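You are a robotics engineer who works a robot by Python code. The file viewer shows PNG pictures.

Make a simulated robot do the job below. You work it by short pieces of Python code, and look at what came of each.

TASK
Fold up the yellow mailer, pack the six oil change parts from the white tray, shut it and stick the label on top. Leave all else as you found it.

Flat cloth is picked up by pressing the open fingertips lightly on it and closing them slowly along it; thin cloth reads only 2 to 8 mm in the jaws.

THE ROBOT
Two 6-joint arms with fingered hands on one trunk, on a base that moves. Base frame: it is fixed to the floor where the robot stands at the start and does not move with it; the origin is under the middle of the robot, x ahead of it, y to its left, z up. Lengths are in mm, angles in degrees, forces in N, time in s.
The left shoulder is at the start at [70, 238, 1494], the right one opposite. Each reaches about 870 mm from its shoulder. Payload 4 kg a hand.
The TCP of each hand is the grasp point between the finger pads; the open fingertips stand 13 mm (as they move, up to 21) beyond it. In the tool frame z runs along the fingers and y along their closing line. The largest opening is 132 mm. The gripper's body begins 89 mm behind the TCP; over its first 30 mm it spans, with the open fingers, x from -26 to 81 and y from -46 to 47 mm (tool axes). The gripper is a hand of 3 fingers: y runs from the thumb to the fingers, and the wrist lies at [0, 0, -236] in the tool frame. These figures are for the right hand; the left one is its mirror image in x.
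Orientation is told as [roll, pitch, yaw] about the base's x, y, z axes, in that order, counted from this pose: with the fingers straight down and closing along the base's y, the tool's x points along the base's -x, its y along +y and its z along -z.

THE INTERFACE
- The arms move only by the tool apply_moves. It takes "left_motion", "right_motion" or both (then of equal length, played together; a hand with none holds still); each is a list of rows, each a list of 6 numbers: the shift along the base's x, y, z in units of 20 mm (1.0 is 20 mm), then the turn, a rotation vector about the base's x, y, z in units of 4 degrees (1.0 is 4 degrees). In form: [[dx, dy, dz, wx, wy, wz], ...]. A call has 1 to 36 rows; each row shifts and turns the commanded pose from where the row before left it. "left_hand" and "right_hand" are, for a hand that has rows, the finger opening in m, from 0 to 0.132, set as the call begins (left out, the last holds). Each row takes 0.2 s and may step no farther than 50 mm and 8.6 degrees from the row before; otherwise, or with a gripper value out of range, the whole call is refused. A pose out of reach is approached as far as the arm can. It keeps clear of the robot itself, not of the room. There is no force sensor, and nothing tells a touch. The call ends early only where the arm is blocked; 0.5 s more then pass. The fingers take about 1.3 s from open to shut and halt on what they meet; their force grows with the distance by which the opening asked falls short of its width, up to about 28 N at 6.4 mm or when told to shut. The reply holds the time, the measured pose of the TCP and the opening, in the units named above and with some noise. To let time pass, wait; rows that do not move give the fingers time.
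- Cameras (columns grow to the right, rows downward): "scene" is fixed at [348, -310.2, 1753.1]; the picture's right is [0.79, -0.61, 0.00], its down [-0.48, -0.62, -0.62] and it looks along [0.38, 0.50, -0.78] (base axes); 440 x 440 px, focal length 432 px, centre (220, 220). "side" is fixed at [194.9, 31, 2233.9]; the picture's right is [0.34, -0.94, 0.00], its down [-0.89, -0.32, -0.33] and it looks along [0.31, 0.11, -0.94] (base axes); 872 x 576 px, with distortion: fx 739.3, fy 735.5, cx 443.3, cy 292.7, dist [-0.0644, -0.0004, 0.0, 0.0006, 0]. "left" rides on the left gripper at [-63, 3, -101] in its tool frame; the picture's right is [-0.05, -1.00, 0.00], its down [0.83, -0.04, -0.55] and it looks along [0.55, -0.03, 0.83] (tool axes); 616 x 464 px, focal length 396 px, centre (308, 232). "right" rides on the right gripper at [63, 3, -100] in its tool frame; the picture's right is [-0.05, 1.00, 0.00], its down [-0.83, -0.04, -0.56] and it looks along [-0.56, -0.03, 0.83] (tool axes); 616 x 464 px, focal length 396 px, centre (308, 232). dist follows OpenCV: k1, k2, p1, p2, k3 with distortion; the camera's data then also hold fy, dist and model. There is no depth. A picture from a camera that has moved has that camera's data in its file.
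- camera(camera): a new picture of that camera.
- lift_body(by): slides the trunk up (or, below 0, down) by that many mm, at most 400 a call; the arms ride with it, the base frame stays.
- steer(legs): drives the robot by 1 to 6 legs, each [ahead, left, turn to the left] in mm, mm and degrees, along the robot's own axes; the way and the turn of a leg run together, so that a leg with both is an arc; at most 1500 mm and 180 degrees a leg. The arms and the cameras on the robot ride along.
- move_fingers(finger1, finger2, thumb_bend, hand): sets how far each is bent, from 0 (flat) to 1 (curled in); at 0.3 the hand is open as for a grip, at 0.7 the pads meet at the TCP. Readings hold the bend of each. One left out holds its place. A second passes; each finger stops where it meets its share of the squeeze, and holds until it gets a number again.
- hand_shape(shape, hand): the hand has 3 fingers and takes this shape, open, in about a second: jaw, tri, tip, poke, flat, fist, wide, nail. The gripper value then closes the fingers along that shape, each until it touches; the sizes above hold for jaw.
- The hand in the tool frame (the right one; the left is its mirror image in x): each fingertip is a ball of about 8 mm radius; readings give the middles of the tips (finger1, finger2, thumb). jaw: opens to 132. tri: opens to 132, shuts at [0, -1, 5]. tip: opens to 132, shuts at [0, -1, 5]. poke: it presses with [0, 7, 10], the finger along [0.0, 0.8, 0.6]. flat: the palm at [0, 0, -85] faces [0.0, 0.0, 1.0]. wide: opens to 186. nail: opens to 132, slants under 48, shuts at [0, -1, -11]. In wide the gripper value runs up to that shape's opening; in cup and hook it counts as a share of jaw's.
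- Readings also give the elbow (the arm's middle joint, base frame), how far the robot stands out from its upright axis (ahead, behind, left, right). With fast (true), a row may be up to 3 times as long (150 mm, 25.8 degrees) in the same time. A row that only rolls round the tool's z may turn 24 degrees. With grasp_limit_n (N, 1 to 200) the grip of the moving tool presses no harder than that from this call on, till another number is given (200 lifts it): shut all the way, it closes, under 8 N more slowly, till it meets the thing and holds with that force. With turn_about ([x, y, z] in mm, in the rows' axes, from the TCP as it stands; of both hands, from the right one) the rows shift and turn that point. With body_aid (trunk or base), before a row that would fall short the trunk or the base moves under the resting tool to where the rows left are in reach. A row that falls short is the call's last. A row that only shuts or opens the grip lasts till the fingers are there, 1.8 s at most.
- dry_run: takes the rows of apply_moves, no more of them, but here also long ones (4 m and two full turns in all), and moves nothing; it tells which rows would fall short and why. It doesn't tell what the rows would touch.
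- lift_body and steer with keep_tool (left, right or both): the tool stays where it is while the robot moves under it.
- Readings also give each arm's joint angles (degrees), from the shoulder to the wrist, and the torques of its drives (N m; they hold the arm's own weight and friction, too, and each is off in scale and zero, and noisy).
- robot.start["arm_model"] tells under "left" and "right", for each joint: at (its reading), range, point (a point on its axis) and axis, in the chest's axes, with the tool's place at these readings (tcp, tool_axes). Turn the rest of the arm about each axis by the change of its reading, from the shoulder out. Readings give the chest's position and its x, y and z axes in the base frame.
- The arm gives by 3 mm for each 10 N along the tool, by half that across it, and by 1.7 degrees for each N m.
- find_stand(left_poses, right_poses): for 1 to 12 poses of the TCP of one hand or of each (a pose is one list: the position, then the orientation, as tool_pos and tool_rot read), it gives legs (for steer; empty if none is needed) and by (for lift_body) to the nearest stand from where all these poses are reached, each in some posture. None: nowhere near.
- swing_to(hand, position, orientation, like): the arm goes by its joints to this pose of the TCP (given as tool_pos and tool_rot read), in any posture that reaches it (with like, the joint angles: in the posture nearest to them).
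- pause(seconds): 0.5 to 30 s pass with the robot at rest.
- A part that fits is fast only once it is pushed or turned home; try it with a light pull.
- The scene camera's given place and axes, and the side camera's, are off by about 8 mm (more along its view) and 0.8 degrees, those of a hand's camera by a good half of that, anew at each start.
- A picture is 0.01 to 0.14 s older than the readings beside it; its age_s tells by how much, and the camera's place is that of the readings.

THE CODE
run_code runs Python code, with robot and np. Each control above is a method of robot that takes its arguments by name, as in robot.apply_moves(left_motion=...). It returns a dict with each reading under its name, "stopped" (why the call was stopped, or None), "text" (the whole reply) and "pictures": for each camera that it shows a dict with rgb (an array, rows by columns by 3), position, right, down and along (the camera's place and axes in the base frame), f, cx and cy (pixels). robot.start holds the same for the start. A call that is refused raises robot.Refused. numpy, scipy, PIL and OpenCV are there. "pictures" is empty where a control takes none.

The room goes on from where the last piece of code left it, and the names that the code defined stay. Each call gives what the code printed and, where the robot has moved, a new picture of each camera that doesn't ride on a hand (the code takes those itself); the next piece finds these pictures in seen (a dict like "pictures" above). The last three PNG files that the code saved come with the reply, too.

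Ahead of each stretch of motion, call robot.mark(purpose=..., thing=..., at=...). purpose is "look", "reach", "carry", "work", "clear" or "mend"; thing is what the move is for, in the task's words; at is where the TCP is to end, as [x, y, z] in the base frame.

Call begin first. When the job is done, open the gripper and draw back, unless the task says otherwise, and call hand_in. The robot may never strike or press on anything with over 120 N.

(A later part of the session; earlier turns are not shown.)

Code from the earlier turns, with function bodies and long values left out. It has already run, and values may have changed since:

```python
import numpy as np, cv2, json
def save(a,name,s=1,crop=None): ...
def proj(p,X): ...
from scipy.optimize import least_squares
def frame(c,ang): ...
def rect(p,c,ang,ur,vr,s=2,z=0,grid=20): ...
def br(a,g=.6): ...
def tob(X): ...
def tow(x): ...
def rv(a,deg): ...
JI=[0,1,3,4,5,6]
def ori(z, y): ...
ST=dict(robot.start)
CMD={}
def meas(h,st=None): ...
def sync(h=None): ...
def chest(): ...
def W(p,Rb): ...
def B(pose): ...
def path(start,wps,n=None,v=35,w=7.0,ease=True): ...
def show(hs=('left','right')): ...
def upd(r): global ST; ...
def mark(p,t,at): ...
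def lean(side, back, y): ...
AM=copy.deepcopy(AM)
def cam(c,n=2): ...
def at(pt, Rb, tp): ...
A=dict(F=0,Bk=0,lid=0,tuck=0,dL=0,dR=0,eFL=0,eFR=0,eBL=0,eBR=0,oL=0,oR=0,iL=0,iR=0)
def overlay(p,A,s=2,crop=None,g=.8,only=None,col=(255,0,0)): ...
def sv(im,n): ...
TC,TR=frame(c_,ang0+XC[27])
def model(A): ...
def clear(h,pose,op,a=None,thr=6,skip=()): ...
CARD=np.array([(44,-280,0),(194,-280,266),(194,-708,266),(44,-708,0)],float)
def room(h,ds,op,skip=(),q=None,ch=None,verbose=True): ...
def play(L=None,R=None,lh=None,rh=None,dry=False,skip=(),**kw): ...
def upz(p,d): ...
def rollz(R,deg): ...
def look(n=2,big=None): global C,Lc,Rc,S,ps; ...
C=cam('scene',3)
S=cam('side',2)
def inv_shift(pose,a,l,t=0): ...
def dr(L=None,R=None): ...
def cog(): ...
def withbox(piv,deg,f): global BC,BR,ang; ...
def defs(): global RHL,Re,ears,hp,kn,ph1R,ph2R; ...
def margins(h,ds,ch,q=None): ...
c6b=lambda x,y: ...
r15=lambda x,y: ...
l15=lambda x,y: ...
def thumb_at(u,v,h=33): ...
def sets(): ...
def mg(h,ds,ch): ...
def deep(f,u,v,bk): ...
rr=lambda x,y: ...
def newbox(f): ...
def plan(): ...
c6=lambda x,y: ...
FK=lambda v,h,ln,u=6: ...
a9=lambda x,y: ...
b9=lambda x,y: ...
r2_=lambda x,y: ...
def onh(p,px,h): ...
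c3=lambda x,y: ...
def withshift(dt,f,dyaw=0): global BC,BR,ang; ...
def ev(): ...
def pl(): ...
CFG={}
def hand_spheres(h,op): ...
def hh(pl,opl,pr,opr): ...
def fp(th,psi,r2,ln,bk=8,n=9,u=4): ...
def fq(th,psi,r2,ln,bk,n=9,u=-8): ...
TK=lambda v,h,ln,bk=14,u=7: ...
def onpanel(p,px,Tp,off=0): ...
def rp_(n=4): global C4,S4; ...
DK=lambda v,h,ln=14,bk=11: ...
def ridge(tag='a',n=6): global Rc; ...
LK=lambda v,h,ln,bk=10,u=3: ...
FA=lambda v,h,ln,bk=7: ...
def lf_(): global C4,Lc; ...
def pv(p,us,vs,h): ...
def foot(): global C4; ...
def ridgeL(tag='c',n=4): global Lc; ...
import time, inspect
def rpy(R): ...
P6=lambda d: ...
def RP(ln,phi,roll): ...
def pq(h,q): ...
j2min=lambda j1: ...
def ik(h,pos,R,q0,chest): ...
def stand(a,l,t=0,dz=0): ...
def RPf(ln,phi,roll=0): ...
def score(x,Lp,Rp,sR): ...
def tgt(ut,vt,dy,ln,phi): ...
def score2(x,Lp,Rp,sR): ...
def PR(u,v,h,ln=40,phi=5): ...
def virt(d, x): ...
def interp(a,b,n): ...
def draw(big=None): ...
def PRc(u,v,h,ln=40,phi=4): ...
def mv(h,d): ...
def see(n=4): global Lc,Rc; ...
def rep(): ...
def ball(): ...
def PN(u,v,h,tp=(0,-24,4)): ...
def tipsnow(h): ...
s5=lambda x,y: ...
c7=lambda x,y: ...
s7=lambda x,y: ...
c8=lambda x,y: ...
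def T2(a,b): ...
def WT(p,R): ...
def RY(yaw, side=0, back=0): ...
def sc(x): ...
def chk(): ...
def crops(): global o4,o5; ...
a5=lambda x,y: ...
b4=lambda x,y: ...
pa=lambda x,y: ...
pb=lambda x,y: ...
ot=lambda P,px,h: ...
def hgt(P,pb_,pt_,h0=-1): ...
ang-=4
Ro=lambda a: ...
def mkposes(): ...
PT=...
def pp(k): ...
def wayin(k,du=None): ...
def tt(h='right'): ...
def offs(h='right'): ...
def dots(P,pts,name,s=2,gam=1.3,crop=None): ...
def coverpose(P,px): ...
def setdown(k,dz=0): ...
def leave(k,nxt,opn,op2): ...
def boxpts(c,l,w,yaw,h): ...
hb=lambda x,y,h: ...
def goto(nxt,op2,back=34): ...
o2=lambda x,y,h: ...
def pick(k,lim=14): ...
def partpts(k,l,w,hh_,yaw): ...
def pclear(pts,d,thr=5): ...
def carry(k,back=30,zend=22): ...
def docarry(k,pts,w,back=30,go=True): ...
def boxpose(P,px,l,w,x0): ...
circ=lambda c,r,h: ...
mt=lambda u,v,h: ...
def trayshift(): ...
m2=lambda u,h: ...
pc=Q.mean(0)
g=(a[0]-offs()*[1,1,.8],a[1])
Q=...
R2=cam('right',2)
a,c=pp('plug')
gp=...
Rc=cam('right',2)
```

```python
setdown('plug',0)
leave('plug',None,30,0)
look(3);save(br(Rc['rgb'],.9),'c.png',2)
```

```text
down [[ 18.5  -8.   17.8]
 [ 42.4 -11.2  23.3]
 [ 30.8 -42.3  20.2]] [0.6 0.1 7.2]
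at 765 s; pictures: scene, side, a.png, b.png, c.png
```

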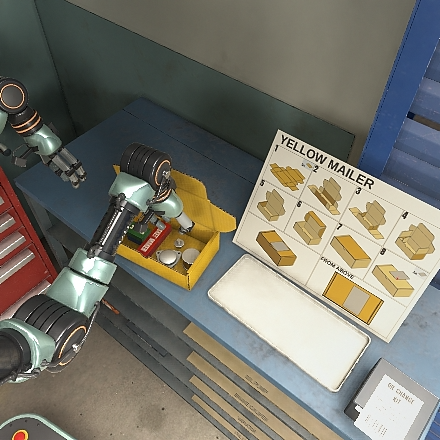

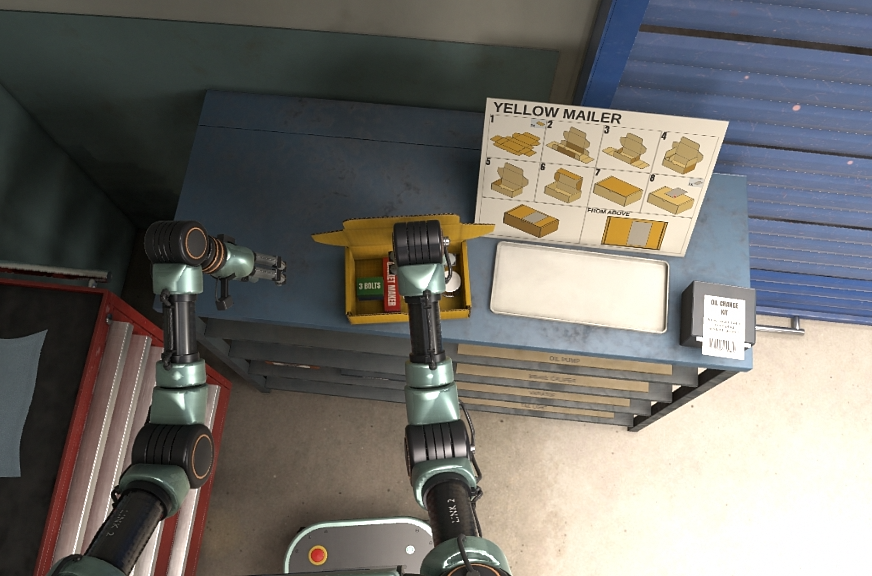

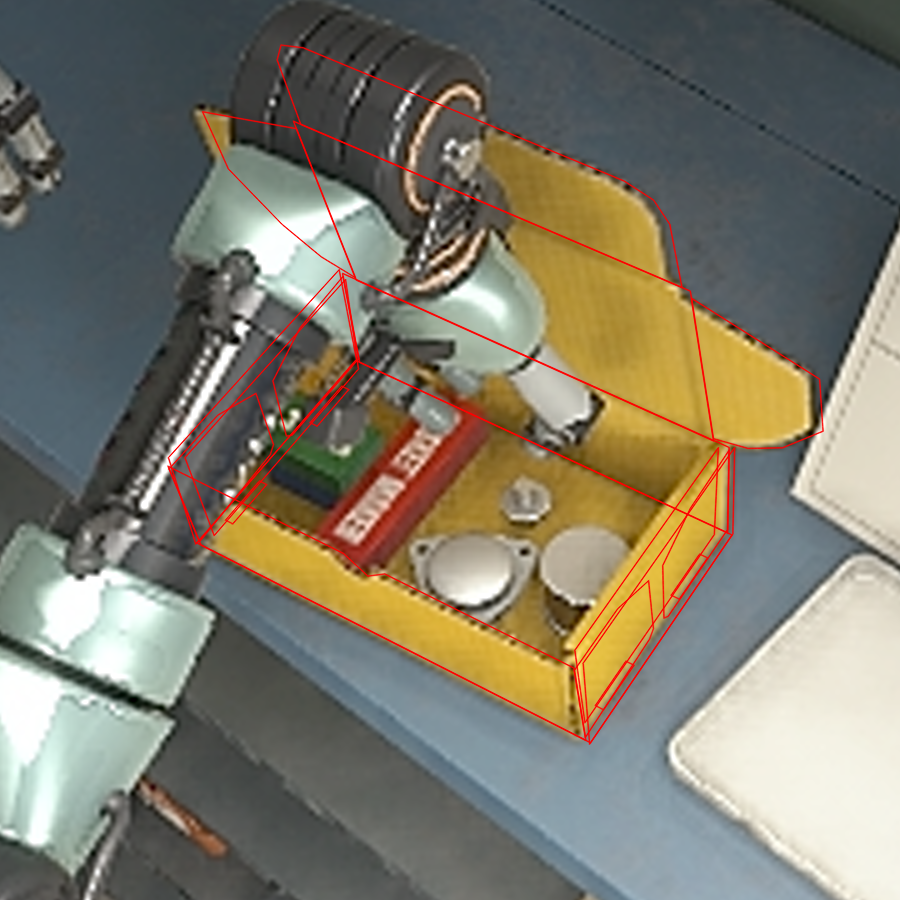

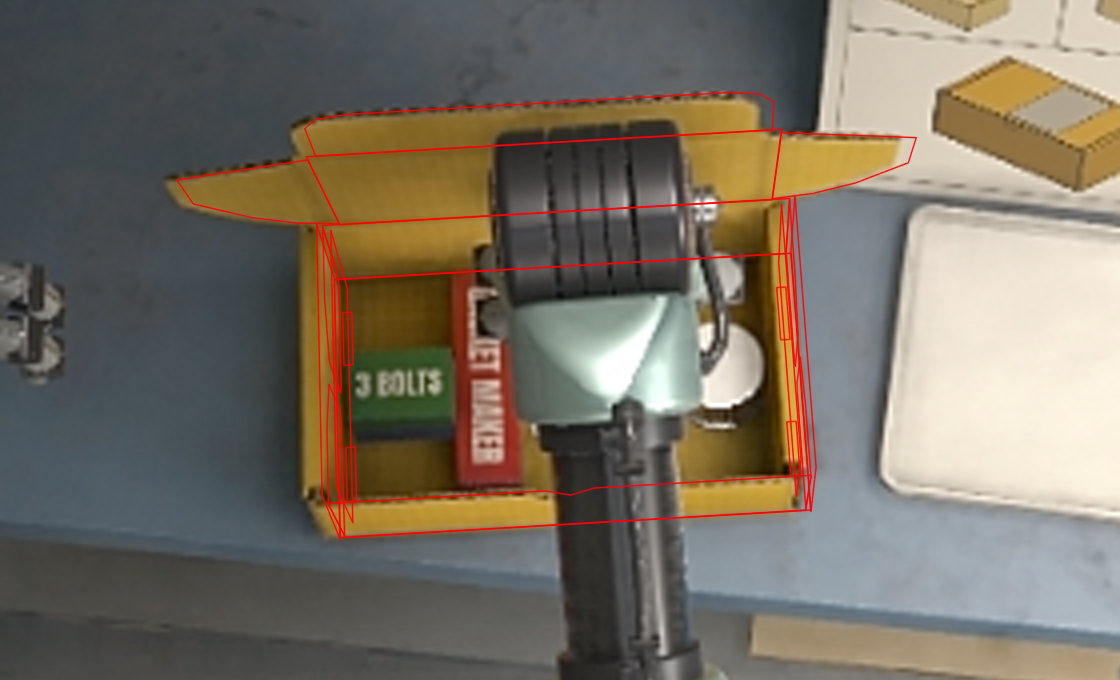

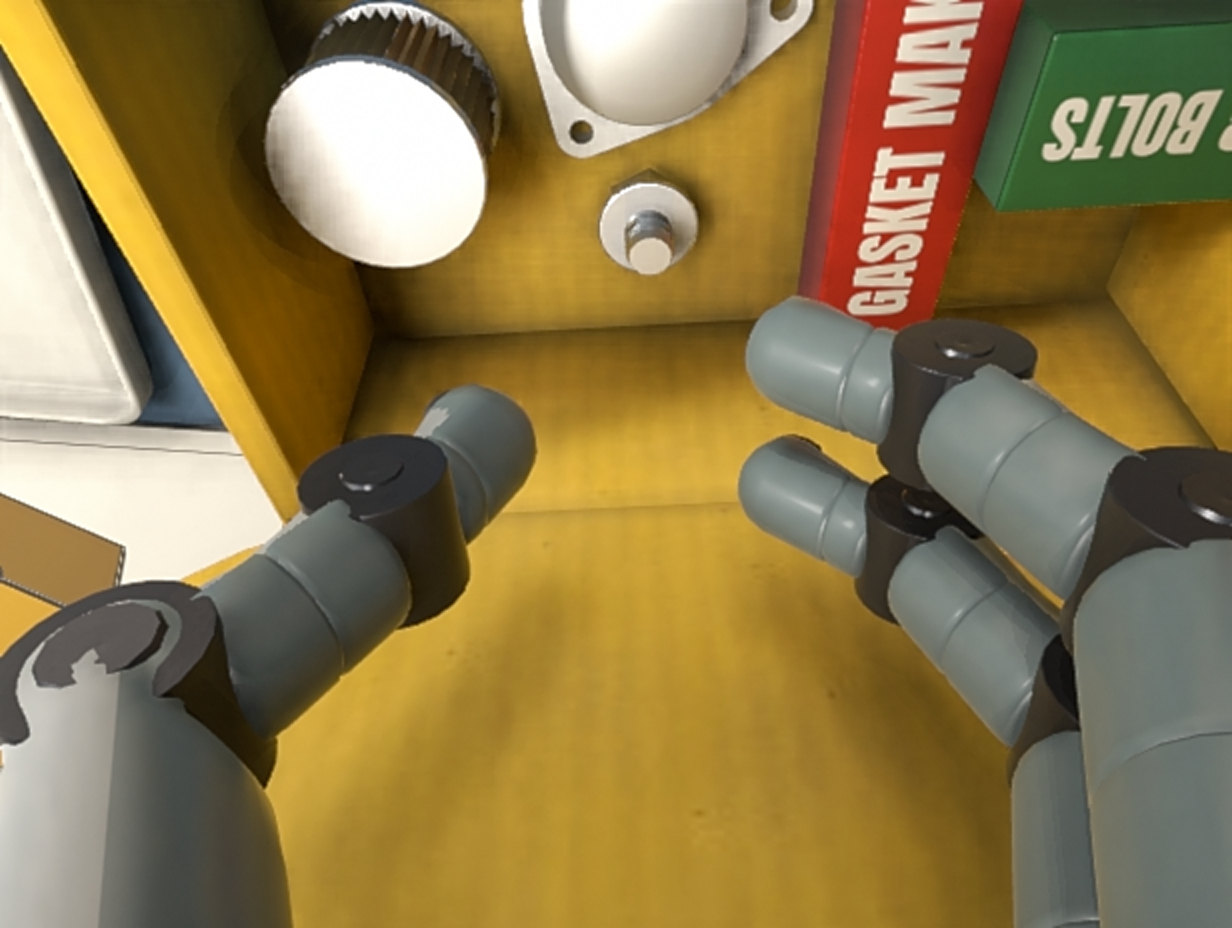

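```python
print(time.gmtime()[3:5])
BC,BR=frame(tow((0,7.8,0)),ang)
def FP(sg,lam,dl,s=98,w=26,bk=12,ln=19,lead=0,back=0):
    k='dL' if sg>0 else 'dR';_,T=model({**A,'lid':lam,k:dl});M=T[k];P=(M@[135.8+s,sg*(102+w),-1,1])[:3]
    Lr=T['lid'][:3,:3];es,en=Lr[:,0],Lr[:,2]
    z=-(es+np.tan(np.radians(bk))*en+np.tan(np.radians(ln))*np.array([0,sg,0]));z/=np.linalg.norm(z)
    m=model({**A,'lid':lam,k:dl+lead})[1][k][:3,2]
    R=ori(z,-m);return at(P-back*z,R,(0,0,4))
def TP(lam,tau,c=42,v=-45,lead=15,yaw=30,back=0):
    _,T=model({**A,'lid':lam,'tuck':tau});M=T['tuck'];P=(M@[264.5+c,v,-1,1])[:3];et,en=M[:3,0],M[:3,2]
    z=-(np.cos(np.radians(yaw))*et+np.sin(np.radians(yaw))*np.array([0,-1,0]));R=rv((0,-1,0),lead)@ori(z,-en);return at(P-back*R[:,2],R,(0,0,4))
LV=rollz(lean(54,4,(1,0,0)),0)
seqL=[FP(1,9,0,back=40),FP(1,9,0),FP(1,9,45),FP(1,9,93),FP(1,35,93),FP(1,59,93),FP(1,59,93,back=50),W((0,100,36),LV)]
seqR=[FP(-1,9,0,back=40),FP(-1,9,0),FP(-1,9,45),FP(-1,9,93),FP(-1,35,93),FP(-1,59,93),FP(-1,59,93,back=50),TP(45,0,back=35),TP(45,0),TP(38,35,lead=22),TP(35,68,lead=22),at((-71,-45,87),ori((np.cos(.55)*.95,np.sin(.55)*.95,-.31),(0,0,1)),(0,33,5))]
for h,sq in(('left',seqL),('right',seqR)):print([tob(p+R@[0,0,-236]).round().tolist() for p,R in sq])
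bb=tob(chest()[0]);print(bb,ST['robot x, y, heading'],ang)
def scq(h,sq,ch,q):
    o=[];Q=[]
    for p in sq:
        q,e,m=ik(h,*p,q,ch);o.append(round(min(m if e<1 else -e/6,(q[3]-22)/2)));Q.append(q.round())
    return o,np.array(Q)
for u0 in(-640,-700):
    for dz in(0,70,140):
        ch=stand(u0-bb[0],-bb[1],0,dz);oL,QL=scq('left',seqL,ch,[40,-5,0,70,15,-100,0]);oR,QR=scq('right',seqR,ch,[40,-5,0,70,15,-100,0]);print(u0,dz,oL,oR)
print(QR,QL)
```

```text
(11, 57)
[[-43.0, 217.0, 414.0], [-29.0, 205.0, 378.0], [-48.0, 198.0, 375.0], [-56.0, 178.0, 374.0], [-177.0, 178.0, 290.0], [-246.0, 178.0, 171.0], [-291.0, 194.0, 187.0], [-10.0, 291.0, 175.0]]
[[-43.0, -217.0, 414.0], [-29.0, -205.0, 378.0], [-48.0, -198.0, 375.0], [-56.0, -178.0, 374.0], [-177.0, -178.0, 290.0], [-246.0, -178.0, 171.0], [-291.0, -194.0, 187.0], [-260.0, -183.0, 310.0], [-233.0, -165.0, 294.0], [-259.0, -165.0, 166.0], [-219.0, -165.0, 47.0], [-275.0, -170.0, 130.0]]
[-633.   165.4  471.8] [-33.7, 155.4, 23.2] 23.23476926799221
-640 0 [14, 12, 10, 7, -3, -2, -1, -6] [14, 12, 10, 7, -3, -2, -1, -9, -10, -5, 1, -3]
-640 70 [12, 11, 9, 6, -1, 0, 1, -6] [12, 11, 9, 6, -1, 0, 1, -5, -7, -2, 0, 0]
-640 140 [12, 11, 9, 6, 1, 2, 3, -9] [12, 11, 9, 6, 1, 2, 3, -2, -3, 0, -5, 2]
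-700 0 [16, 11, 14, 12, 1, 0, 1, -6] [16, 12, 15, 12, 1, 0, 1, -4, -5, -2, 2, -1]
-700 70 [13, 6, 12, 12, 1, 2, 3, -10] [14, 6, 12, 12, 2, 2, 3, -2, -3, 0, -2, 1]
-700 140 [7, -6, -10, -10, -12, -10, -12, -14] [8, -6, -10, -10, -12, -10, -12, 0, -1, 2, -8, 3]
[[  53.   -2.    0.   38.   18.  -70.   -1.]
 [  63.   -3.    0.   11.   20.  -53.   -6.]
 [  67.   -3.    0.    2.   21.  -50.   34.]
 [  67.   -5.    0.    2.   20.  -50.   84.]
 [  56.   -3.    0.    2.   58.  -29.   37.]
 [  38.   -5.    0.    2.  153.  -40.  -66.]
 [  34.   -3.    0.    2.  153.  -52.  -66.]
 [   5.   -9.    0.   93.   34.  -47.  -34.]
 [  10.  -11.    0.   84.   35.  -43.  -36.]
 [  11.   -8.    0.   58.  124.  -35. -139.]
 [  26.   -5.    0.   22.  144.  -66. -172.]
 [  12.   -7.    0.   49.  100.  -26. -118.]] [[ 54.  -2.   0.  36.  18. -69.  -2.]
 [ 63.  -3.   0.  11.  20. -53.  -6.]
 [ 67.  -4.   0.   2.  22. -50.  34.]
 [ 67.  -5.   0.   2.  20. -50.  83.]
 [ 56.  -3.   0.   2.  58. -29.  37.]
 [ 38.  -5.   0.   2. 152. -40. -66.]
 [ 34.  -3.   0.   2. 152. -51. -66.]
 [ 48.   2.   0.  11.  58. -55. -26.]]
at 765 s; pictures: none, as the robot has not moved
```

```python
import inspect
print(A)
look(3)
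```

```text
{'F': 86.3, 'Bk': 90, 'lid': np.float64(9.476471754711364), 'tuck': 0, 'dL': 0, 'dR': 0, 'eFL': 90, 'eFR': 90, 'eBL': 90, 'eBR': 90, 'oL': 90, 'oR': 90, 'iL': 180, 'iR': 180, 'pitch': 0, 'roll': 0, 'dz': 0}
at 765 s; pictures: a.png, b.png, c.png
```

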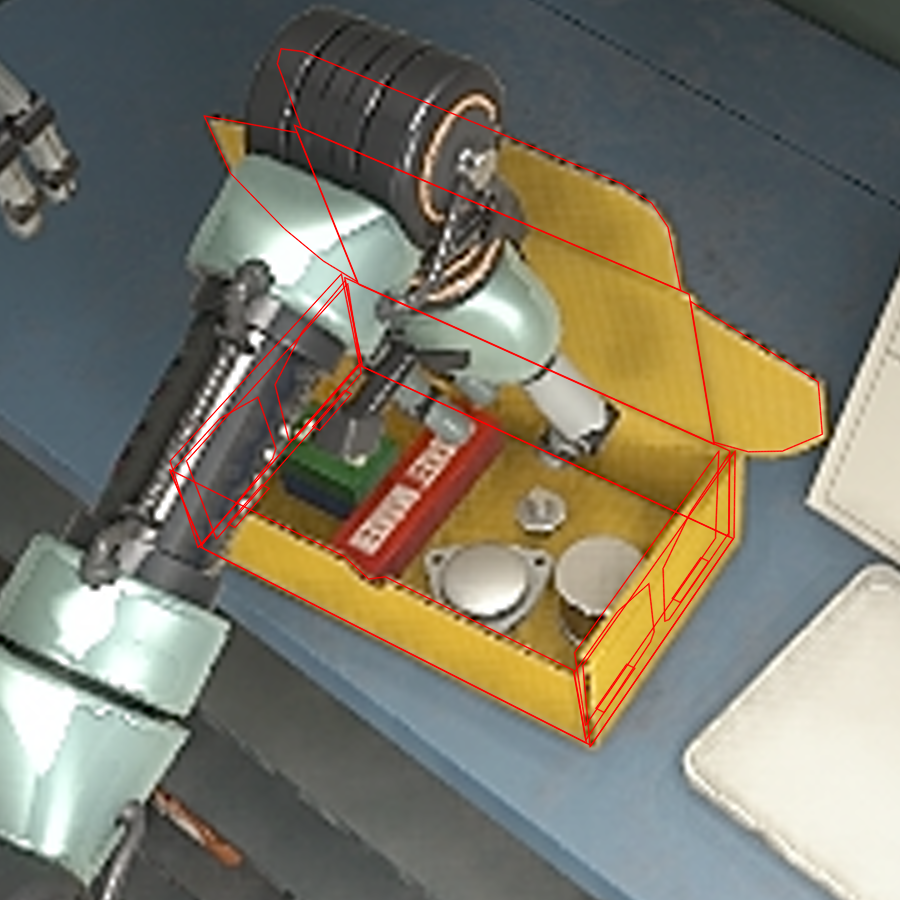

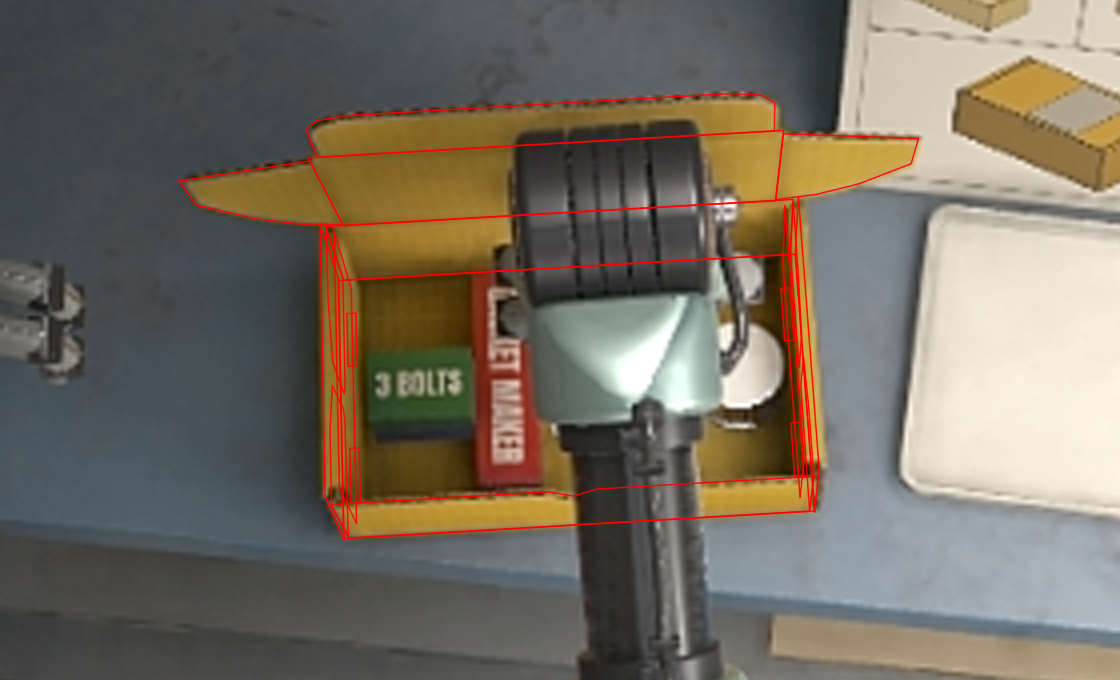

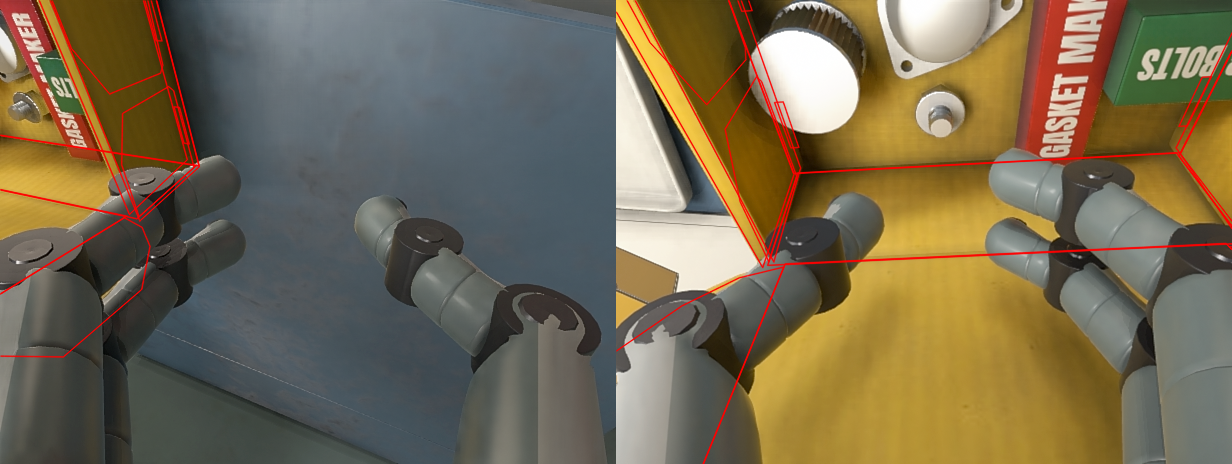

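```python
from PIL import Image
Image.fromarray(cv2.resize(S['rgb'],None,fx=1.8,fy=1.8,interpolation=cv2.INTER_CUBIC)).save('a.png')
Image.fromarray(cv2.resize(C['rgb'],None,fx=2.5,fy=2.5,interpolation=cv2.INTER_CUBIC)).save('b.png')
print(CARD)
show()
print(ST['robot x, y, heading'],ST['chest position'],tob(np.array(ST['chest position'])))
print(AM['right']['range'],AM['left']['range'],JI)
```

```text
[[  44. -280.    0.]
 [ 194. -280.  266.]
 [ 194. -708.  266.]
 [  44. -708.    0.]]
left box pos [ -6.6 249.4 126.8] meas-cmd [-1.2 -0.3 -1.5] rot dev [-0.1  0.1 -0.1] w 35.5 wide q [41.9, -9.5, 0.0, 70.5, 12.7, -104.3, -85.1] tq [15.51, -1.61, -0.12, 5.91, 0.26, 0.09, -0.01]
right box pos [  5.1 -30.1 109.1] meas-cmd [0.9 2.2 2. ] rot dev [-0.1 -0.1 -0.2] w 30.7 wide q [37.0, -5.6, 0.0, 77.7, -5.5, -101.4, -88.5] tq [15.37, -0.72, -0.13, 5.15, -0.09, 0.37, 0.01]
[-33.7, 155.4, 23.2] [-29.1, 155.2, 1354.4] [-633.   165.4  471.8]
[[-66.0, 170.0], [-23.0, 147.0], [0.0, 0.0], [2.0, 144.0], [-164.0, 164.0], [-115.0, 115.0], [-172.0, 172.0]] [[-66.0, 170.0], [-23.0, 147.0], [0.0, 0.0], [2.0, 144.0], [-164.0, 164.0], [-115.0, 115.0], [-172.0, 172.0]] [0, 1, 3, 4, 5, 6]
at 765 s; pictures: a.png, b.png
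```

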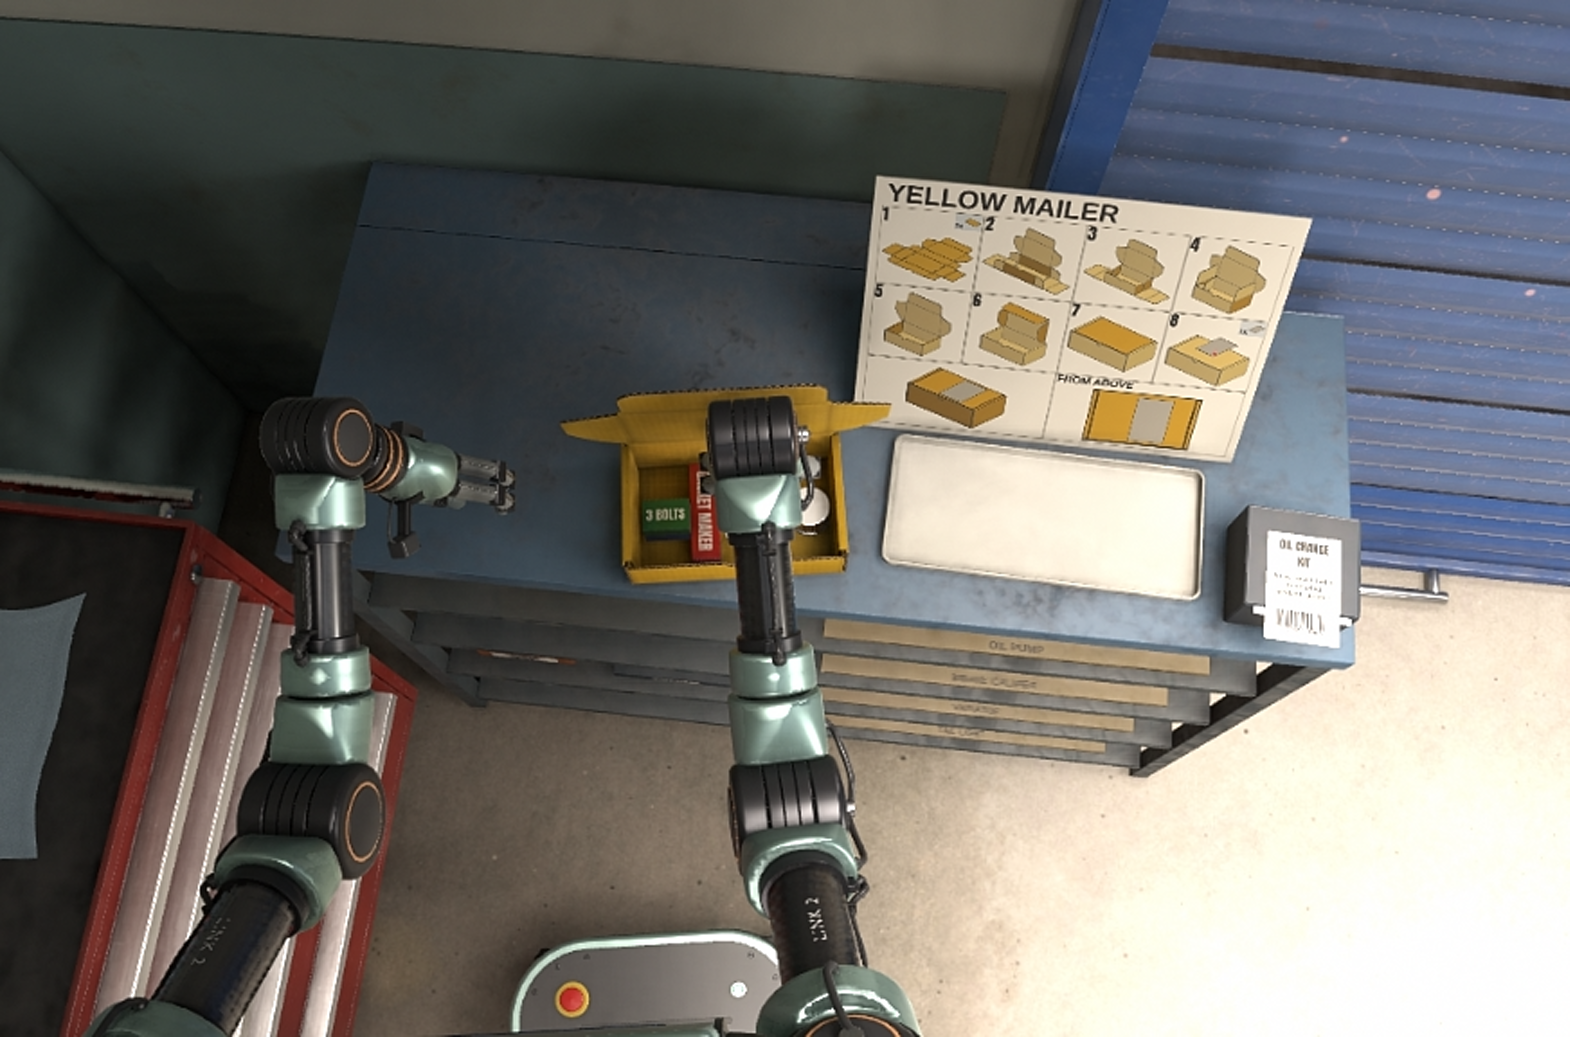

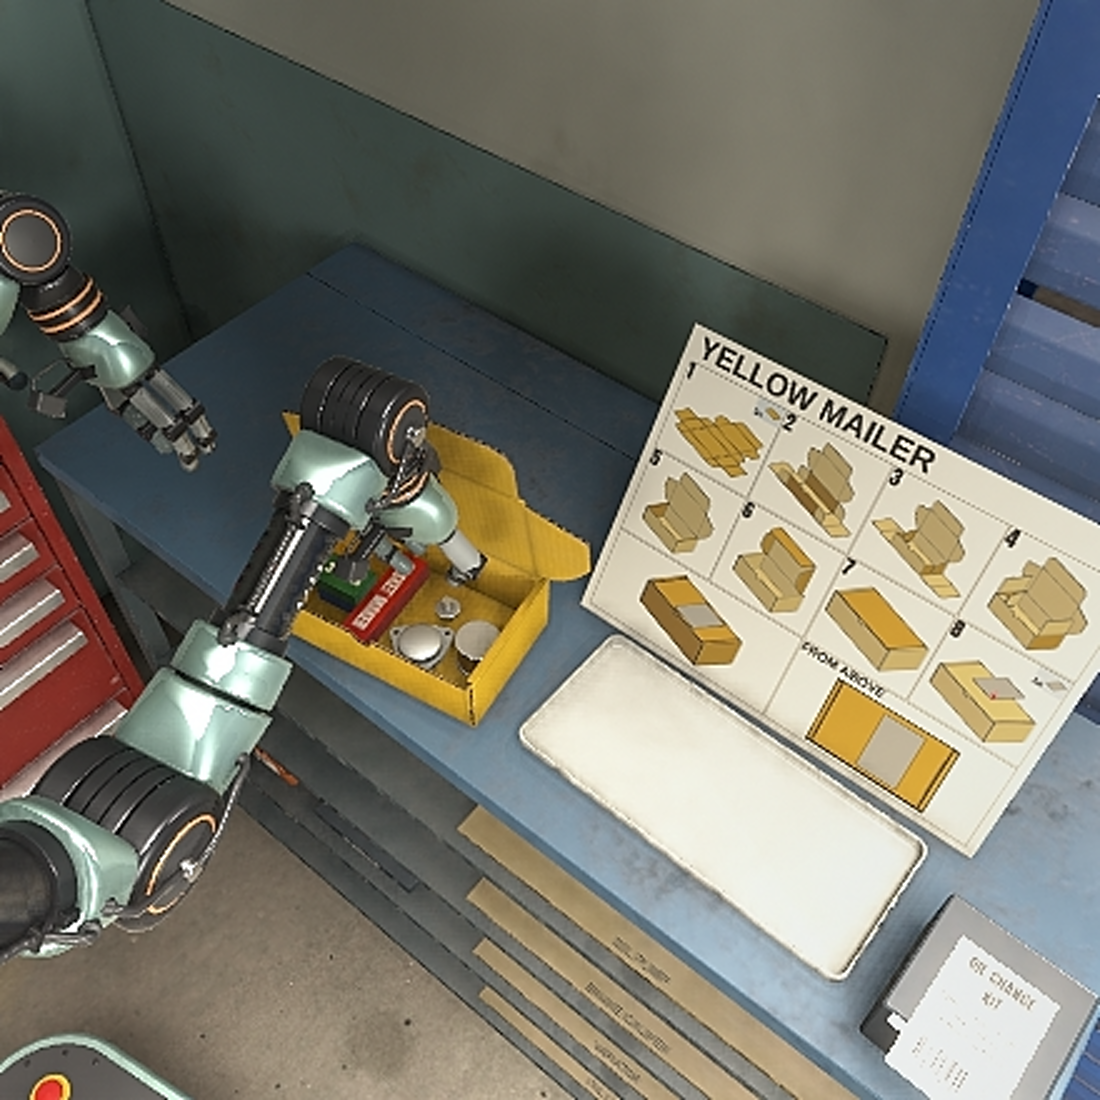

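```python
def flapseq(sg,ln=19,bk=12,s=98,w=26,l0=9.5,l1=58,df=95):
    sq=[(FP(sg,l0,0,s,w,bk,ln,0,b),l0,0,30) for b in(60,30,0)]
    sq+=[(FP(sg,l0,d,s,w,bk,ln,d/7),l0,d,2) for d in(20,45,70,df)]
    sq+=[(FP(sg,l,df,s,w,bk,ln,df/7),l,df,2) for l in(22,34,46,l1)]
    sq+=[(FP(sg,l1,df,s,w,bk,ln,df/7,b),l1,90,20) for b in(20,45)]
    return sq
for u0,dz in[(-633,140),(-650,140),(-670,140),(-650,100),(-670,70)]:
    ch=stand(u0+633,-165,0,dz);print(u0,dz)
    for h,sg in(('right',-1),('left',1)):
        sq=flapseq(sg);q=np.array([30,-5,0,70,0,-80,0.])
        o,Q=scq(h,[x[0] for x in sq],ch,q);print(' ',h,o)
    if u0==-650 and dz==140:print(Q)
for p,l,d,op in flapseq(-1):print(l,d,clear('right',p,op,{'lid':l,'dR':d,'dL':d},thr=12))
```

```text
-633 140
  right [11, 11, 11, 10, 8, 7, 5, 1, 1, 1, 2, 2, 3]
  left [11, 11, 10, 9, 8, 6, 5, 1, 0, 1, 2, 2, 3]
-650 140
  right [13, 12, 12, 11, 10, 8, 7, 2, 1, 1, 2, 3, 3]
  left [12, 12, 12, 11, 10, 8, 7, 2, 1, 1, 2, 2, 3]
[[ 37.  -2.   0.  68.  17. -84.   2.]
 [ 39.  -3.   0.  60.  16. -78.   1.]
 [ 42.  -4.   0.  51.  16. -71.  -0.]
 [ 39.  -4.   0.  55.  16. -73.  22.]
 [ 37.  -5.   0.  58.  15. -74.  49.]
 [ 36.  -6.   0.  60.  14. -74.  77.]
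 [ 35.  -7.   0.  60.  12. -74. 108.]
 [ 22.  -8.   0.  75.  12. -64. 102.]
 [ 12.  -9.   0.  81.  15. -49.  94.]
 [  5.  -9.   0.  79.  27. -31.  79.]
 [  3.  -8.   0.  70.  72. -17.  31.]
 [ -1.  -7.   0.  76.  67. -18.  36.]
 [ -6.  -7.   0.  82.  63. -19.  41.]]
-670 140
  right [14, 14, 9, 12, 12, 10, 9, 4, 2, 2, 3, 3, 3]
  left [14, 14, 9, 11, 11, 10, 9, 3, 2, 2, 2, 3, 3]
-650 100
  right [13, 12, 12, 11, 10, 8, 7, 2, 0, 0, 1, 2, 2]
  left [13, 12, 12, 11, 9, 8, 6, 1, 0, 0, 1, 1, 2]
-670 70
  right [15, 14, 14, 13, 11, 10, 8, 3, 0, 0, 1, 1, 2]
  left [15, 14, 14, 13, 11, 10, 8, 3, 0, 0, 1, 1, 2]
9.5 0 []
9.5 0 []
9.5 0 []
9.5 20 ['lid:Atip 9', 'dR:Btip -1']
9.5 45 ['lid:Atip 10', 'dR:Btip -1']
9.5 70 ['lid:Atip 11', 'dR:Btip -3']
9.5 95 ['lid:Atip 12', 'dR:Btip -4']
22 95 ['lid:Atip 12', 'dR:Btip -4']
34 95 ['lid:Atip 12', 'dR:Btip -4']
46 95 ['lid:Atip 12', 'dR:Btip -4']
58 95 ['lid:Atip 12', 'dR:Btip -4', 'eFR:B2 9', 'oR:B2 6', 'iR:Btip 6']
58 90 ['dR:Ttip 5', 'oR:Btip 9']
58 90 []
at 765 s; pictures: none, as the robot has not moved
```

```python
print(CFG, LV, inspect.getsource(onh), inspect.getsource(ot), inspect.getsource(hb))
im=[rect(S,BC,ang,(-100,90),(-130,130),3,z) for z in(28,)]
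im.append(rect(Rc,BC,ang,(-100,90),(-130,130),3,28))
Image.fromarray(np.hstack(im)).save('a.png')
x,y=proj(C,tow((0,0,30)))[0].astype(int)
Image.fromarray(cv2.resize(C['rgb'][y-60:y+60,x-70:x+70],None,fx=8,fy=8,interpolation=cv2.INTER_CUBIC)).save('b.png');print(x-70,y-60)
```

```text
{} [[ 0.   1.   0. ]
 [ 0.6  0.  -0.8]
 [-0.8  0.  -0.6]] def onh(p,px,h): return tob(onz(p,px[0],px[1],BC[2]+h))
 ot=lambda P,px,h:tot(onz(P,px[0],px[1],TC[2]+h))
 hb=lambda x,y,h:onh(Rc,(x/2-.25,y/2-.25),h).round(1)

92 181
at 765 s; pictures: a.png, b.png
```

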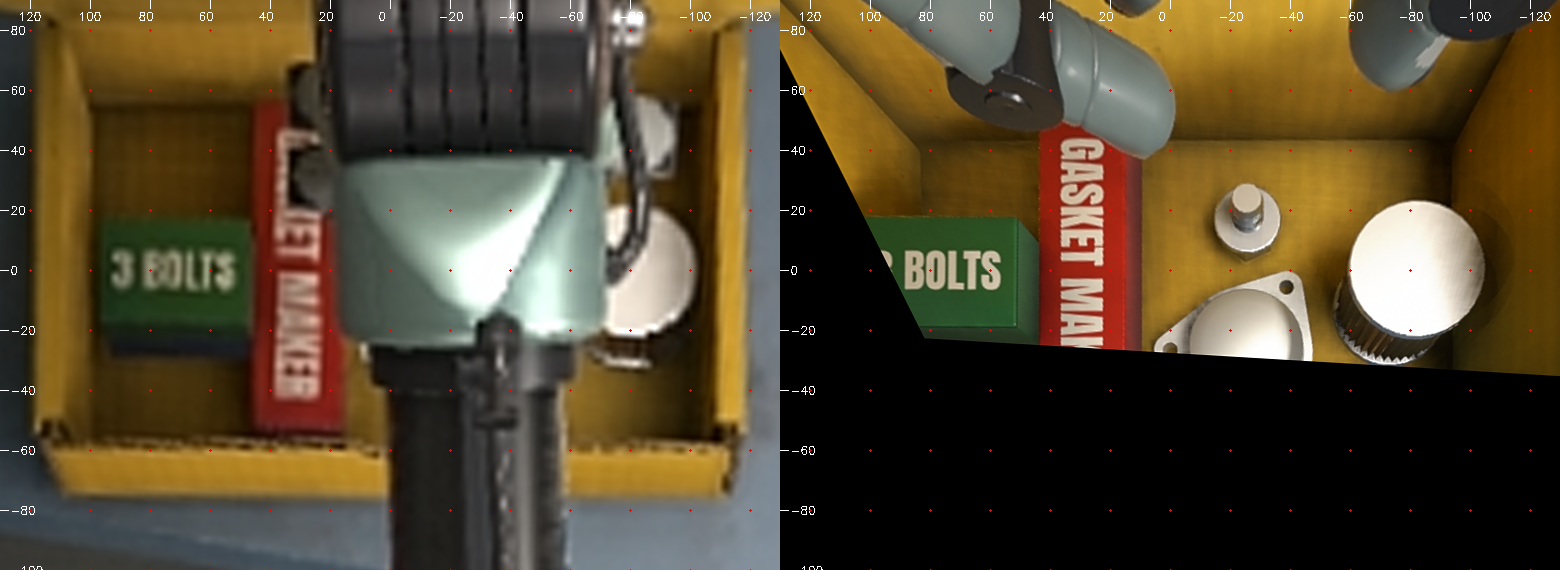

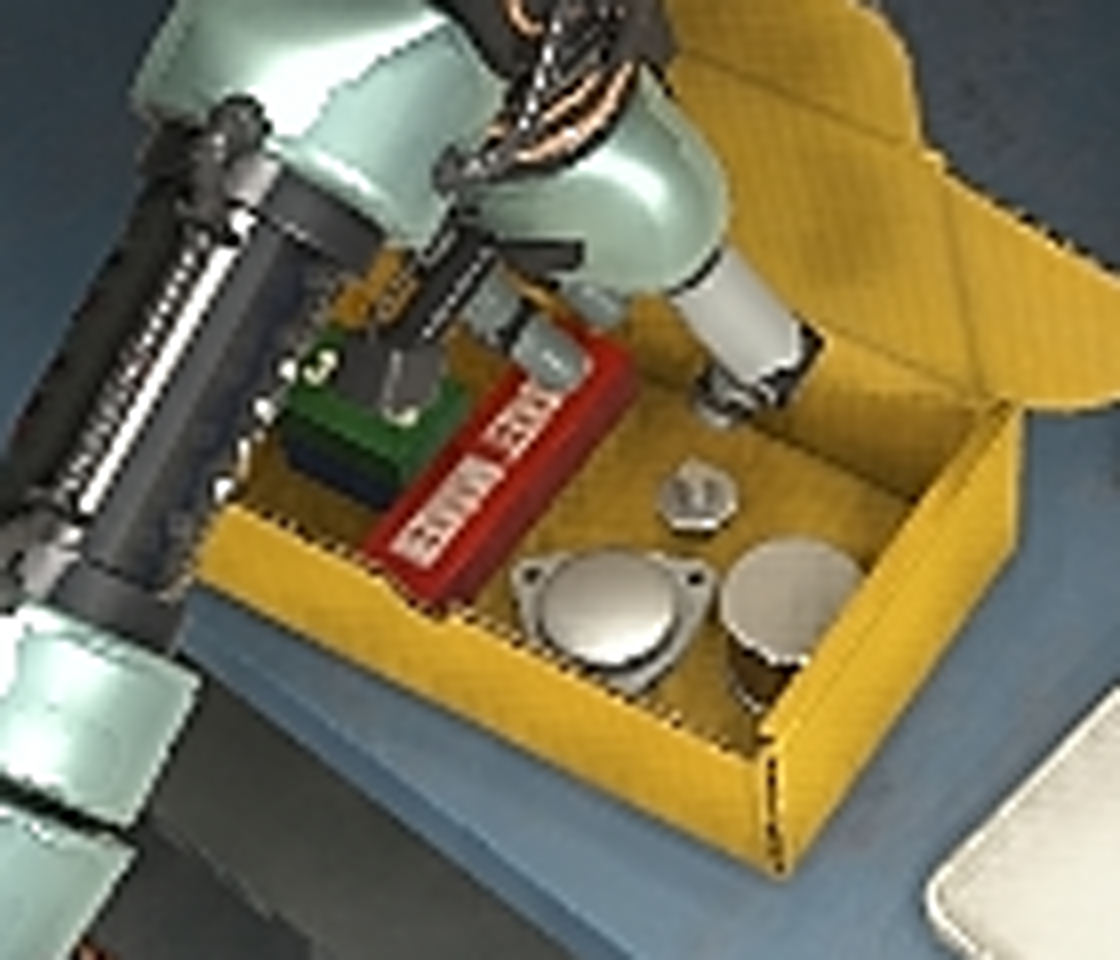

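```python
print([np.round(onh(Rc,proj(Rc,tow((1,v,28)))[0],39),1) for v in(-60,-104.5)],[np.round(onh(S,proj(S,tow((1,v,28)))[0],39),1) for v in(-101.5,96)])
def TT(lam,tau,c=52,v=-45,p=0,side=22,op=120,off=0):
    """right thumb on the outer face of the tuck; p = pitch (wrist toward robot)"""
    _,T=model({**A,'lid':lam,'tuck':tau});M=T['tuck'];P=(M@[264.5+c,v,-2-9-off,1])[:3]
    R=rv((0,-1,0),p)@ori((0,np.tan(np.radians(side)),-1),(1,0,0));return at(P,R,(0,-(op/2+9),4))
def tuckseq(**k):
    L=[(52,0,52,0),(56,20,51,5),(57,45,49,15),(57,75,46,28),(58,100,43,38),(62,104,42,40),(67,101,42,40)]
    return [(TT(l,t,c,p=p,**k),l,t) for l,t,c,p in L]
def VH(yaw=0,side=54,h=36,v=100,back=0):
    R=rv((0,-1,0),back)@rv((0,0,1),yaw)@LV;return W((0,v,h),R)
for u0,dz in[(-633,140),(-650,140),(-650,70),(-650,0),(-633,0)]:
    ch=stand(u0+633,-165,0,dz);print(u0,dz)
    o,Q=scq('right',[x[0] for x in tuckseq()],ch,np.array([30,-5,0,70,0,-80,0.]));print('  tuck',o)
    o,Q=scq('left',[VH(),VH(15),VH(25)],ch,np.array([30,-5,0,70,0,-80,0.]));print('  V',o,Q[0])
for p,l,t in tuckseq():print(l,t,B(p)[0].round(),clear('right',p,120,{'lid':l,'tuck':t,'dR':90,'dL':90},thr=12))
print(clear('left',VH(),140,{'lid':55,'dR':90,'dL':90},thr=12))
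```

```text
[array([ -4.3, -57.9,  39. ]), array([ -4.3, -99.3,  39. ])] [array([  -3., -101.,   39.]), array([-3. , 94.8, 39. ])]
-633 140
  tuck [7, 3, -2, -5, -5, -5, -5]
  V [-8, -6, -6] [ 46.   3.   0.  11.  60. -62. -30.]
-650 140
  tuck [7, 4, 0, -4, -4, -4, -4]
  V [-10, -6, -6] [ 47.   3.   0.  11.  59. -60. -29.]
-650 70
  tuck [8, 4, -1, -5, -7, -7, -7]
  V [-6, -6, 10] [ 52.   4.   0.  11.  59. -69. -25.]
-650 0
  tuck [8, 5, -1, -6, -9, -9, -9]
  V [-6, -10, -10] [ 57.   4.   0.  11.  58. -78. -21.]
-633 0
  tuck [4, 3, -3, -8, -11, -11, -11]
  V [2, 17, 15] [ 49.   5.   0.  26.  58. -83. -15.]
52 0 [  0. -46. 193.] ['tuck:Ttip 0']
56 20 [-18. -46. 174.] ['tuck:Ttip 0']
57 45 [-26. -46. 161.] ['tuck:Ttip 0']
57 75 [-24. -46. 152.] ['tuck:Ttip 0']
58 100 [-17. -46. 147.] ['tuck:Ttip 0']
62 104 [-17. -46. 139.] ['tuck:Ttip 0']
67 101 [-21. -46. 128.] ['F:Ttip 2', 'tuck:Ttip 0']
['F:T2 -9', 'Bk:A2 -9', 'lid:A2 3', 'dL:A2 3', 'eFL:T2 -8', 'eBL:A2 -9', 'oL:A2 -10', 'iL:A2 -2']
at 765 s; pictures: none, as the robot has not moved
```

```python
def VH(side=54,h=36,v=100,yaw=0,u=-1):
    R=rv((0,0,1),yaw)@ori((0,-np.sin(np.radians(side)),-np.cos(np.radians(side))),(1,0,0));return W((u,v,h),R)
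print(B(VH())[1].round(2))
for u0,dz in[(-640,140),(-640,100),(-640,60)]:
    ch=stand(u0+633,-165,0,dz);print(u0,dz)
    for v,side in[(-60,28),(-65,32),(-70,30)]:
        o,Q=scq('right',[x[0] for x in tuckseq(v=v,side=side)],ch,np.array([30,-5,0,70,0,-80,0.]));print('  tuck',v,side,o)
    for side,h in[(54,36),(45,40),(35,42),(25,45)]:
        o,Q=scq('left',[VH(side,h)],ch,np.array([40,-5,0,50,40,-70,0.]));print('  V',side,o,Q[0])
for side,h,v in[(54,36,100),(45,40,96),(35,42,95),(25,45,92)]:
    for op in(150,165,178):print(side,op,clear('left',VH(side,h,v),op,{'lid':55,'dR':90,'dL':90},thr=6))
```

```text
[[ 0.   1.   0. ]
 [ 0.6 -0.  -0.8]
 [-0.8  0.  -0.6]]
-640 140
  tuck -60 28 [11, 7, 4, 1, 1, 1, 1]
  tuck -65 32 [10, 10, 6, 4, 4, 4, 4]
  tuck -70 30 [11, 9, 6, 3, 3, 3, 3]
  V 54 [-9] [ 47.   3.   0.  11.  58. -62. -29.]
  V 45 [-7] [ 49.   1.   0.  11.  49. -61. -23.]
  V 35 [-6] [ 51.  -1.   0.  11.  38. -60. -17.]
  V 25 [-6] [ 52.  -4.   0.  11.  25. -59.  -9.]
-640 100
  tuck -60 28 [11, 7, 3, 0, 0, 0, 0]
  tuck -65 32 [13, 9, 6, 3, 3, 3, 3]
  tuck -70 30 [12, 9, 6, 3, 3, 3, 3]
  V 54 [-7] [ 49.   3.   0.  11.  58. -68. -27.]
  V 45 [-6] [ 52.   2.   0.  11.  49. -67. -21.]
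  V 35 [-6] [ 54.  -1.   0.  11.  37. -66. -15.]
  V 25 [-6] [ 56.  -4.   0.  11.  25. -65.  -7.]
-640 60
  tuck -60 28 [11, 7, 3, 0, -1, -1, -1]
  tuck -65 32 [13, 9, 6, 3, 2, 2, 3]
  tuck -70 30 [13, 9, 6, 3, 2, 2, 2]
  V 54 [-6] [ 52.   4.   0.  11.  58. -73. -24.]
  V 45 [-6] [ 55.   2.   0.  11.  48. -72. -19.]
  V 35 [-6] [ 57.  -0.   0.  11.  37. -71. -13.]
  V 25 [1] [ 53.  -4.   0.  23.  24. -76.  -3.]
54 150 ['F:T2 -3', 'Bk:A2 -6', 'lid:A2 4', 'dL:A2 5', 'eFL:T2 -3', 'eBL:A2 -5', 'oL:A1 -6', 'iL:A2 0']
54 165 ['F:T2 3', 'Bk:A2 0', 'eFL:T2 3', 'eBL:A2 1', 'oL:A1 -1']
54 178 ['Bk:A1 5', 'eBL:A1 5', 'oL:A1 3']
45 150 ['F:T2 -7', 'Bk:A1 -9', 'lid:A2 -4', 'dL:A1 -3', 'eFL:T2 -7', 'eBL:A1 -7', 'oL:A1 -7', 'iL:A1 -4']
45 165 ['F:T2 -1', 'Bk:A1 -4', 'lid:A2 1', 'dL:A1 2', 'eFL:T2 -1', 'eBL:A1 -2', 'oL:A1 -4', 'iL:A1 2']
45 178 ['F:T1 3', 'Bk:A1 1', 'lid:A1 6', 'eFL:T1 3', 'eBL:A1 3', 'oL:A1 1']
35 150 ['F:T1 -9', 'Bk:A2 -7', 'lid:A1 -6', 'dL:A1 -5', 'eFL:T1 -9', 'eBL:B2 -2', 'oL:T1 -7', 'iL:A1 -3']
35 165 ['F:T1 -5', 'Bk:A1 -1', 'lid:A1 -1', 'dL:A1 1', 'eFL:T1 -4', 'eBL:A1 3', 'oL:T1 -2', 'iL:A1 2']
35 178 ['F:T1 -1', 'Bk:A1 3', 'lid:A1 4', 'dL:A1 5', 'eFL:T1 1', 'oL:T1 2']
25 150 ['F:T2 -9', 'Bk:A2 -6', 'lid:A2 -6', 'dL:A1 1', 'eFL:T1 -3', 'eBL:B1 -6', 'oL:B1 -8', 'iL:T1 -2']
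25 165 ['F:T2 -3', 'Bk:B1 -1', 'lid:A2 1', 'dL:A1 5', 'eFL:T1 0', 'eBL:B1 -1', 'oL:B1 -3', 'iL:T1 3']
25 178 ['F:T1 1', 'Bk:B1 3', 'lid:A2 6', 'eFL:T1 4', 'eBL:B1 4', 'oL:B1 1']
at 765 s; pictures: none, as the robot has not moved
```

```python
for h in('left','right'):
    for k in np.linspace(0,1,6):
        p=mv(h,(-17*k,-165*k,0)) if False else (CMD[h][0]+BR@np.array([-17*k,-165*k,0]),CMD[h][1])
        print(h,round(k,1),clear(h,p,ST[h+'_width'],thr=25),end=' | ')
    print()
    for z in(50,100,140):
        p=(CMD[h][0]+BR@np.array([-17,-165,z]),CMD[h][1]);print(h,z,clear(h,p,ST[h+'_width'],thr=25),end=' | ')
    print()
ch=stand(-17,-165,0,0);p=(CMD['right'][0]+BR@np.array([-17,-165,0]),CMD['right'][1]);room('right',[p],30,ch=ch)
print({k:ST[k] for k in ST if 'stand' in k or 'out' in k})
for u0,v0,dz in[(-590,60,140),(-590,60,70),(-570,80,140),(-570,80,70),(-590,100,70),(-560,120,100)]:
    ch=stand(u0+633,v0-165,0,dz);print(u0,v0,dz)
    for v,side in[(-45,22),(-25,20),(-45,15)]:
        o,Q=scq('right',[x[0] for x in tuckseq(v=v,side=side)],ch,np.array([30,-5,0,70,0,-80,0.]));print('  tuck',v,side,o)
    o,Q=scq('left',[VH(54,36)],ch,np.array([40,-5,0,50,40,-70,0.]));print('  V',o,Q[0])
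```

```text
left 0.0 [] | left 0.2 [] | left 0.4 [] | left 0.6 [] | left 0.8 [] | left 1.0 [] | 
left 50 [] | left 100 [] | left 140 [] | 
right 0.0 [] | right 0.2 [] | right 0.4 ['oR:Ttip 24'] | right 0.6 ['oR:Atip 21', 'iR:Atip 21'] | right 0.8 [] | right 1.0 [] | 
right 50 [] | right 100 [] | right 140 [] | 
right room {}
{'stands out': [666.0, 265.0, 301.0, 298.0], "left joints allow a turn about the tool's z of": [80.0, -250.0], "right joints allow a turn about the tool's z of": [260.0, -80.0], 'left hand out of reach, approached as far as the arm can': "row 3 (row 3: the arm would meet the robot's body; short by 15.0 mm and 2.0 degrees)"}
-590 60 140
  tuck -45 22 [8, 6, 3, 3, 2, 2, 3]
  tuck -25 20 [5, 2, -1, -2, -3, -2, -2]
  tuck -45 15 [5, 2, -1, -3, -3, -3, -3]
  V [-6] [ 44.  -1.   0.  11.  58. -63. -29.]
-590 60 70
  tuck -45 22 [3, 6, 3, 1, 1, 1, 1]
  tuck -25 20 [4, 2, -2, -5, -5, -5, -5]
  tuck -45 15 [2, 2, -2, -5, -6, -6, -5]
  V [-4] [ 48.  -1.   0.  14.  57. -74. -23.]
-570 80 140
  tuck -45 22 [9, 7, 6, 6, 6, 6, 6]
  tuck -25 20 [6, 3, 1, 0, 0, 0, 1]
  tuck -45 15 [6, 3, 1, 0, 0, 0, 0]
  V [-6] [ 43.  -3.   0.  11.  58. -64. -29.]
-570 80 70
  tuck -45 22 [0, 4, 6, 5, 5, 5, 5]
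  tuck -25 20 [0, 3, 0, -2, -2, -2, -2]
  tuck -45 15 [-1, 2, 0, -2, -2, -2, -2]
  V [7] [ 36.  -3.   0.  37.  53. -78. -13.]
-590 100 70
  tuck -45 22 [3, 6, 10, 9, 9, 9, 9]
  tuck -25 20 [2, 5, 5, 4, 3, 3, 3]
  tuck -45 15 [1, 4, 5, 3, 3, 3, 3]
  V [-6] [ 50.  -4.   0.  11.  56. -69. -22.]
-560 120 100
  tuck -45 22 [3, 7, 13, 14, 14, 14, 14]
  tuck -25 20 [3, 6, 8, 8, 8, 8, 8]
  tuck -45 15 [1, 5, 8, 8, 7, 7, 8]
  V [0] [ 40.  -6.   0.  22.  54. -69. -20.]
at 765 s; pictures: none, as the robot has not moved
```

```python
mark('reach','dust flaps of the yellow mailer',FP(-1,9.5,0,back=60)[0])
r=upd(robot.steer(legs=[[-17,-165,0]]));print(r['text'][:200])
r=upd(robot.lift_body(by=135));print(r['text'][:200]);sync()
show();print(ST['robot x, y, heading'],tob(np.array(ST['chest position'])))
look(3)
```

```text
time_s: 766.8
left_tool_pos: [567.7, 316.3, 1009.5]
left_tool_rot: [19.6, 7.5, -160.6]
left_width: 35.5
left_shape: wide
left_bend: [0.59, 0.59, 0.59]
left_fingertips: [[-12.5, 26.3, 5.1], [12.0, 25.7
time_s: 769.0
left_tool_pos: [565.8, 317.2, 1143.3]
left_tool_rot: [19.7, 7.3, -160.4]
left_width: 35.5
left_shape: wide
left_bend: [0.59, 0.59, 0.59]
left_fingertips: [[-12.5, 26.3, 5.1], [12.0, 25.7
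left box pos [-22.5  79.5 260.7] meas-cmd [0. 0. 0.] rot dev [0. 0. 0.] w 35.5 wide q [41.7, -9.5, 0.0, 70.5, 12.7, -104.2, -85.1] tq [15.65, -2.41, -0.18, 6.45, 0.29, -0.07, 0.03]
right box pos [ -11.7 -200.5  242.1] meas-cmd [0. 0. 0.] rot dev [0. 0. 0.] w 30.7 wide q [36.9, -5.6, 0.0, 77.7, -5.5, -101.3, -88.5] tq [15.46, -1.7, -0.03, 5.71, -0.15, 0.23, -0.06]
[19.5, -5.5, 23.4] [-649.9   -3.5  607.3]
at 769 s; pictures: scene, side, a.png, b.png, c.png
```

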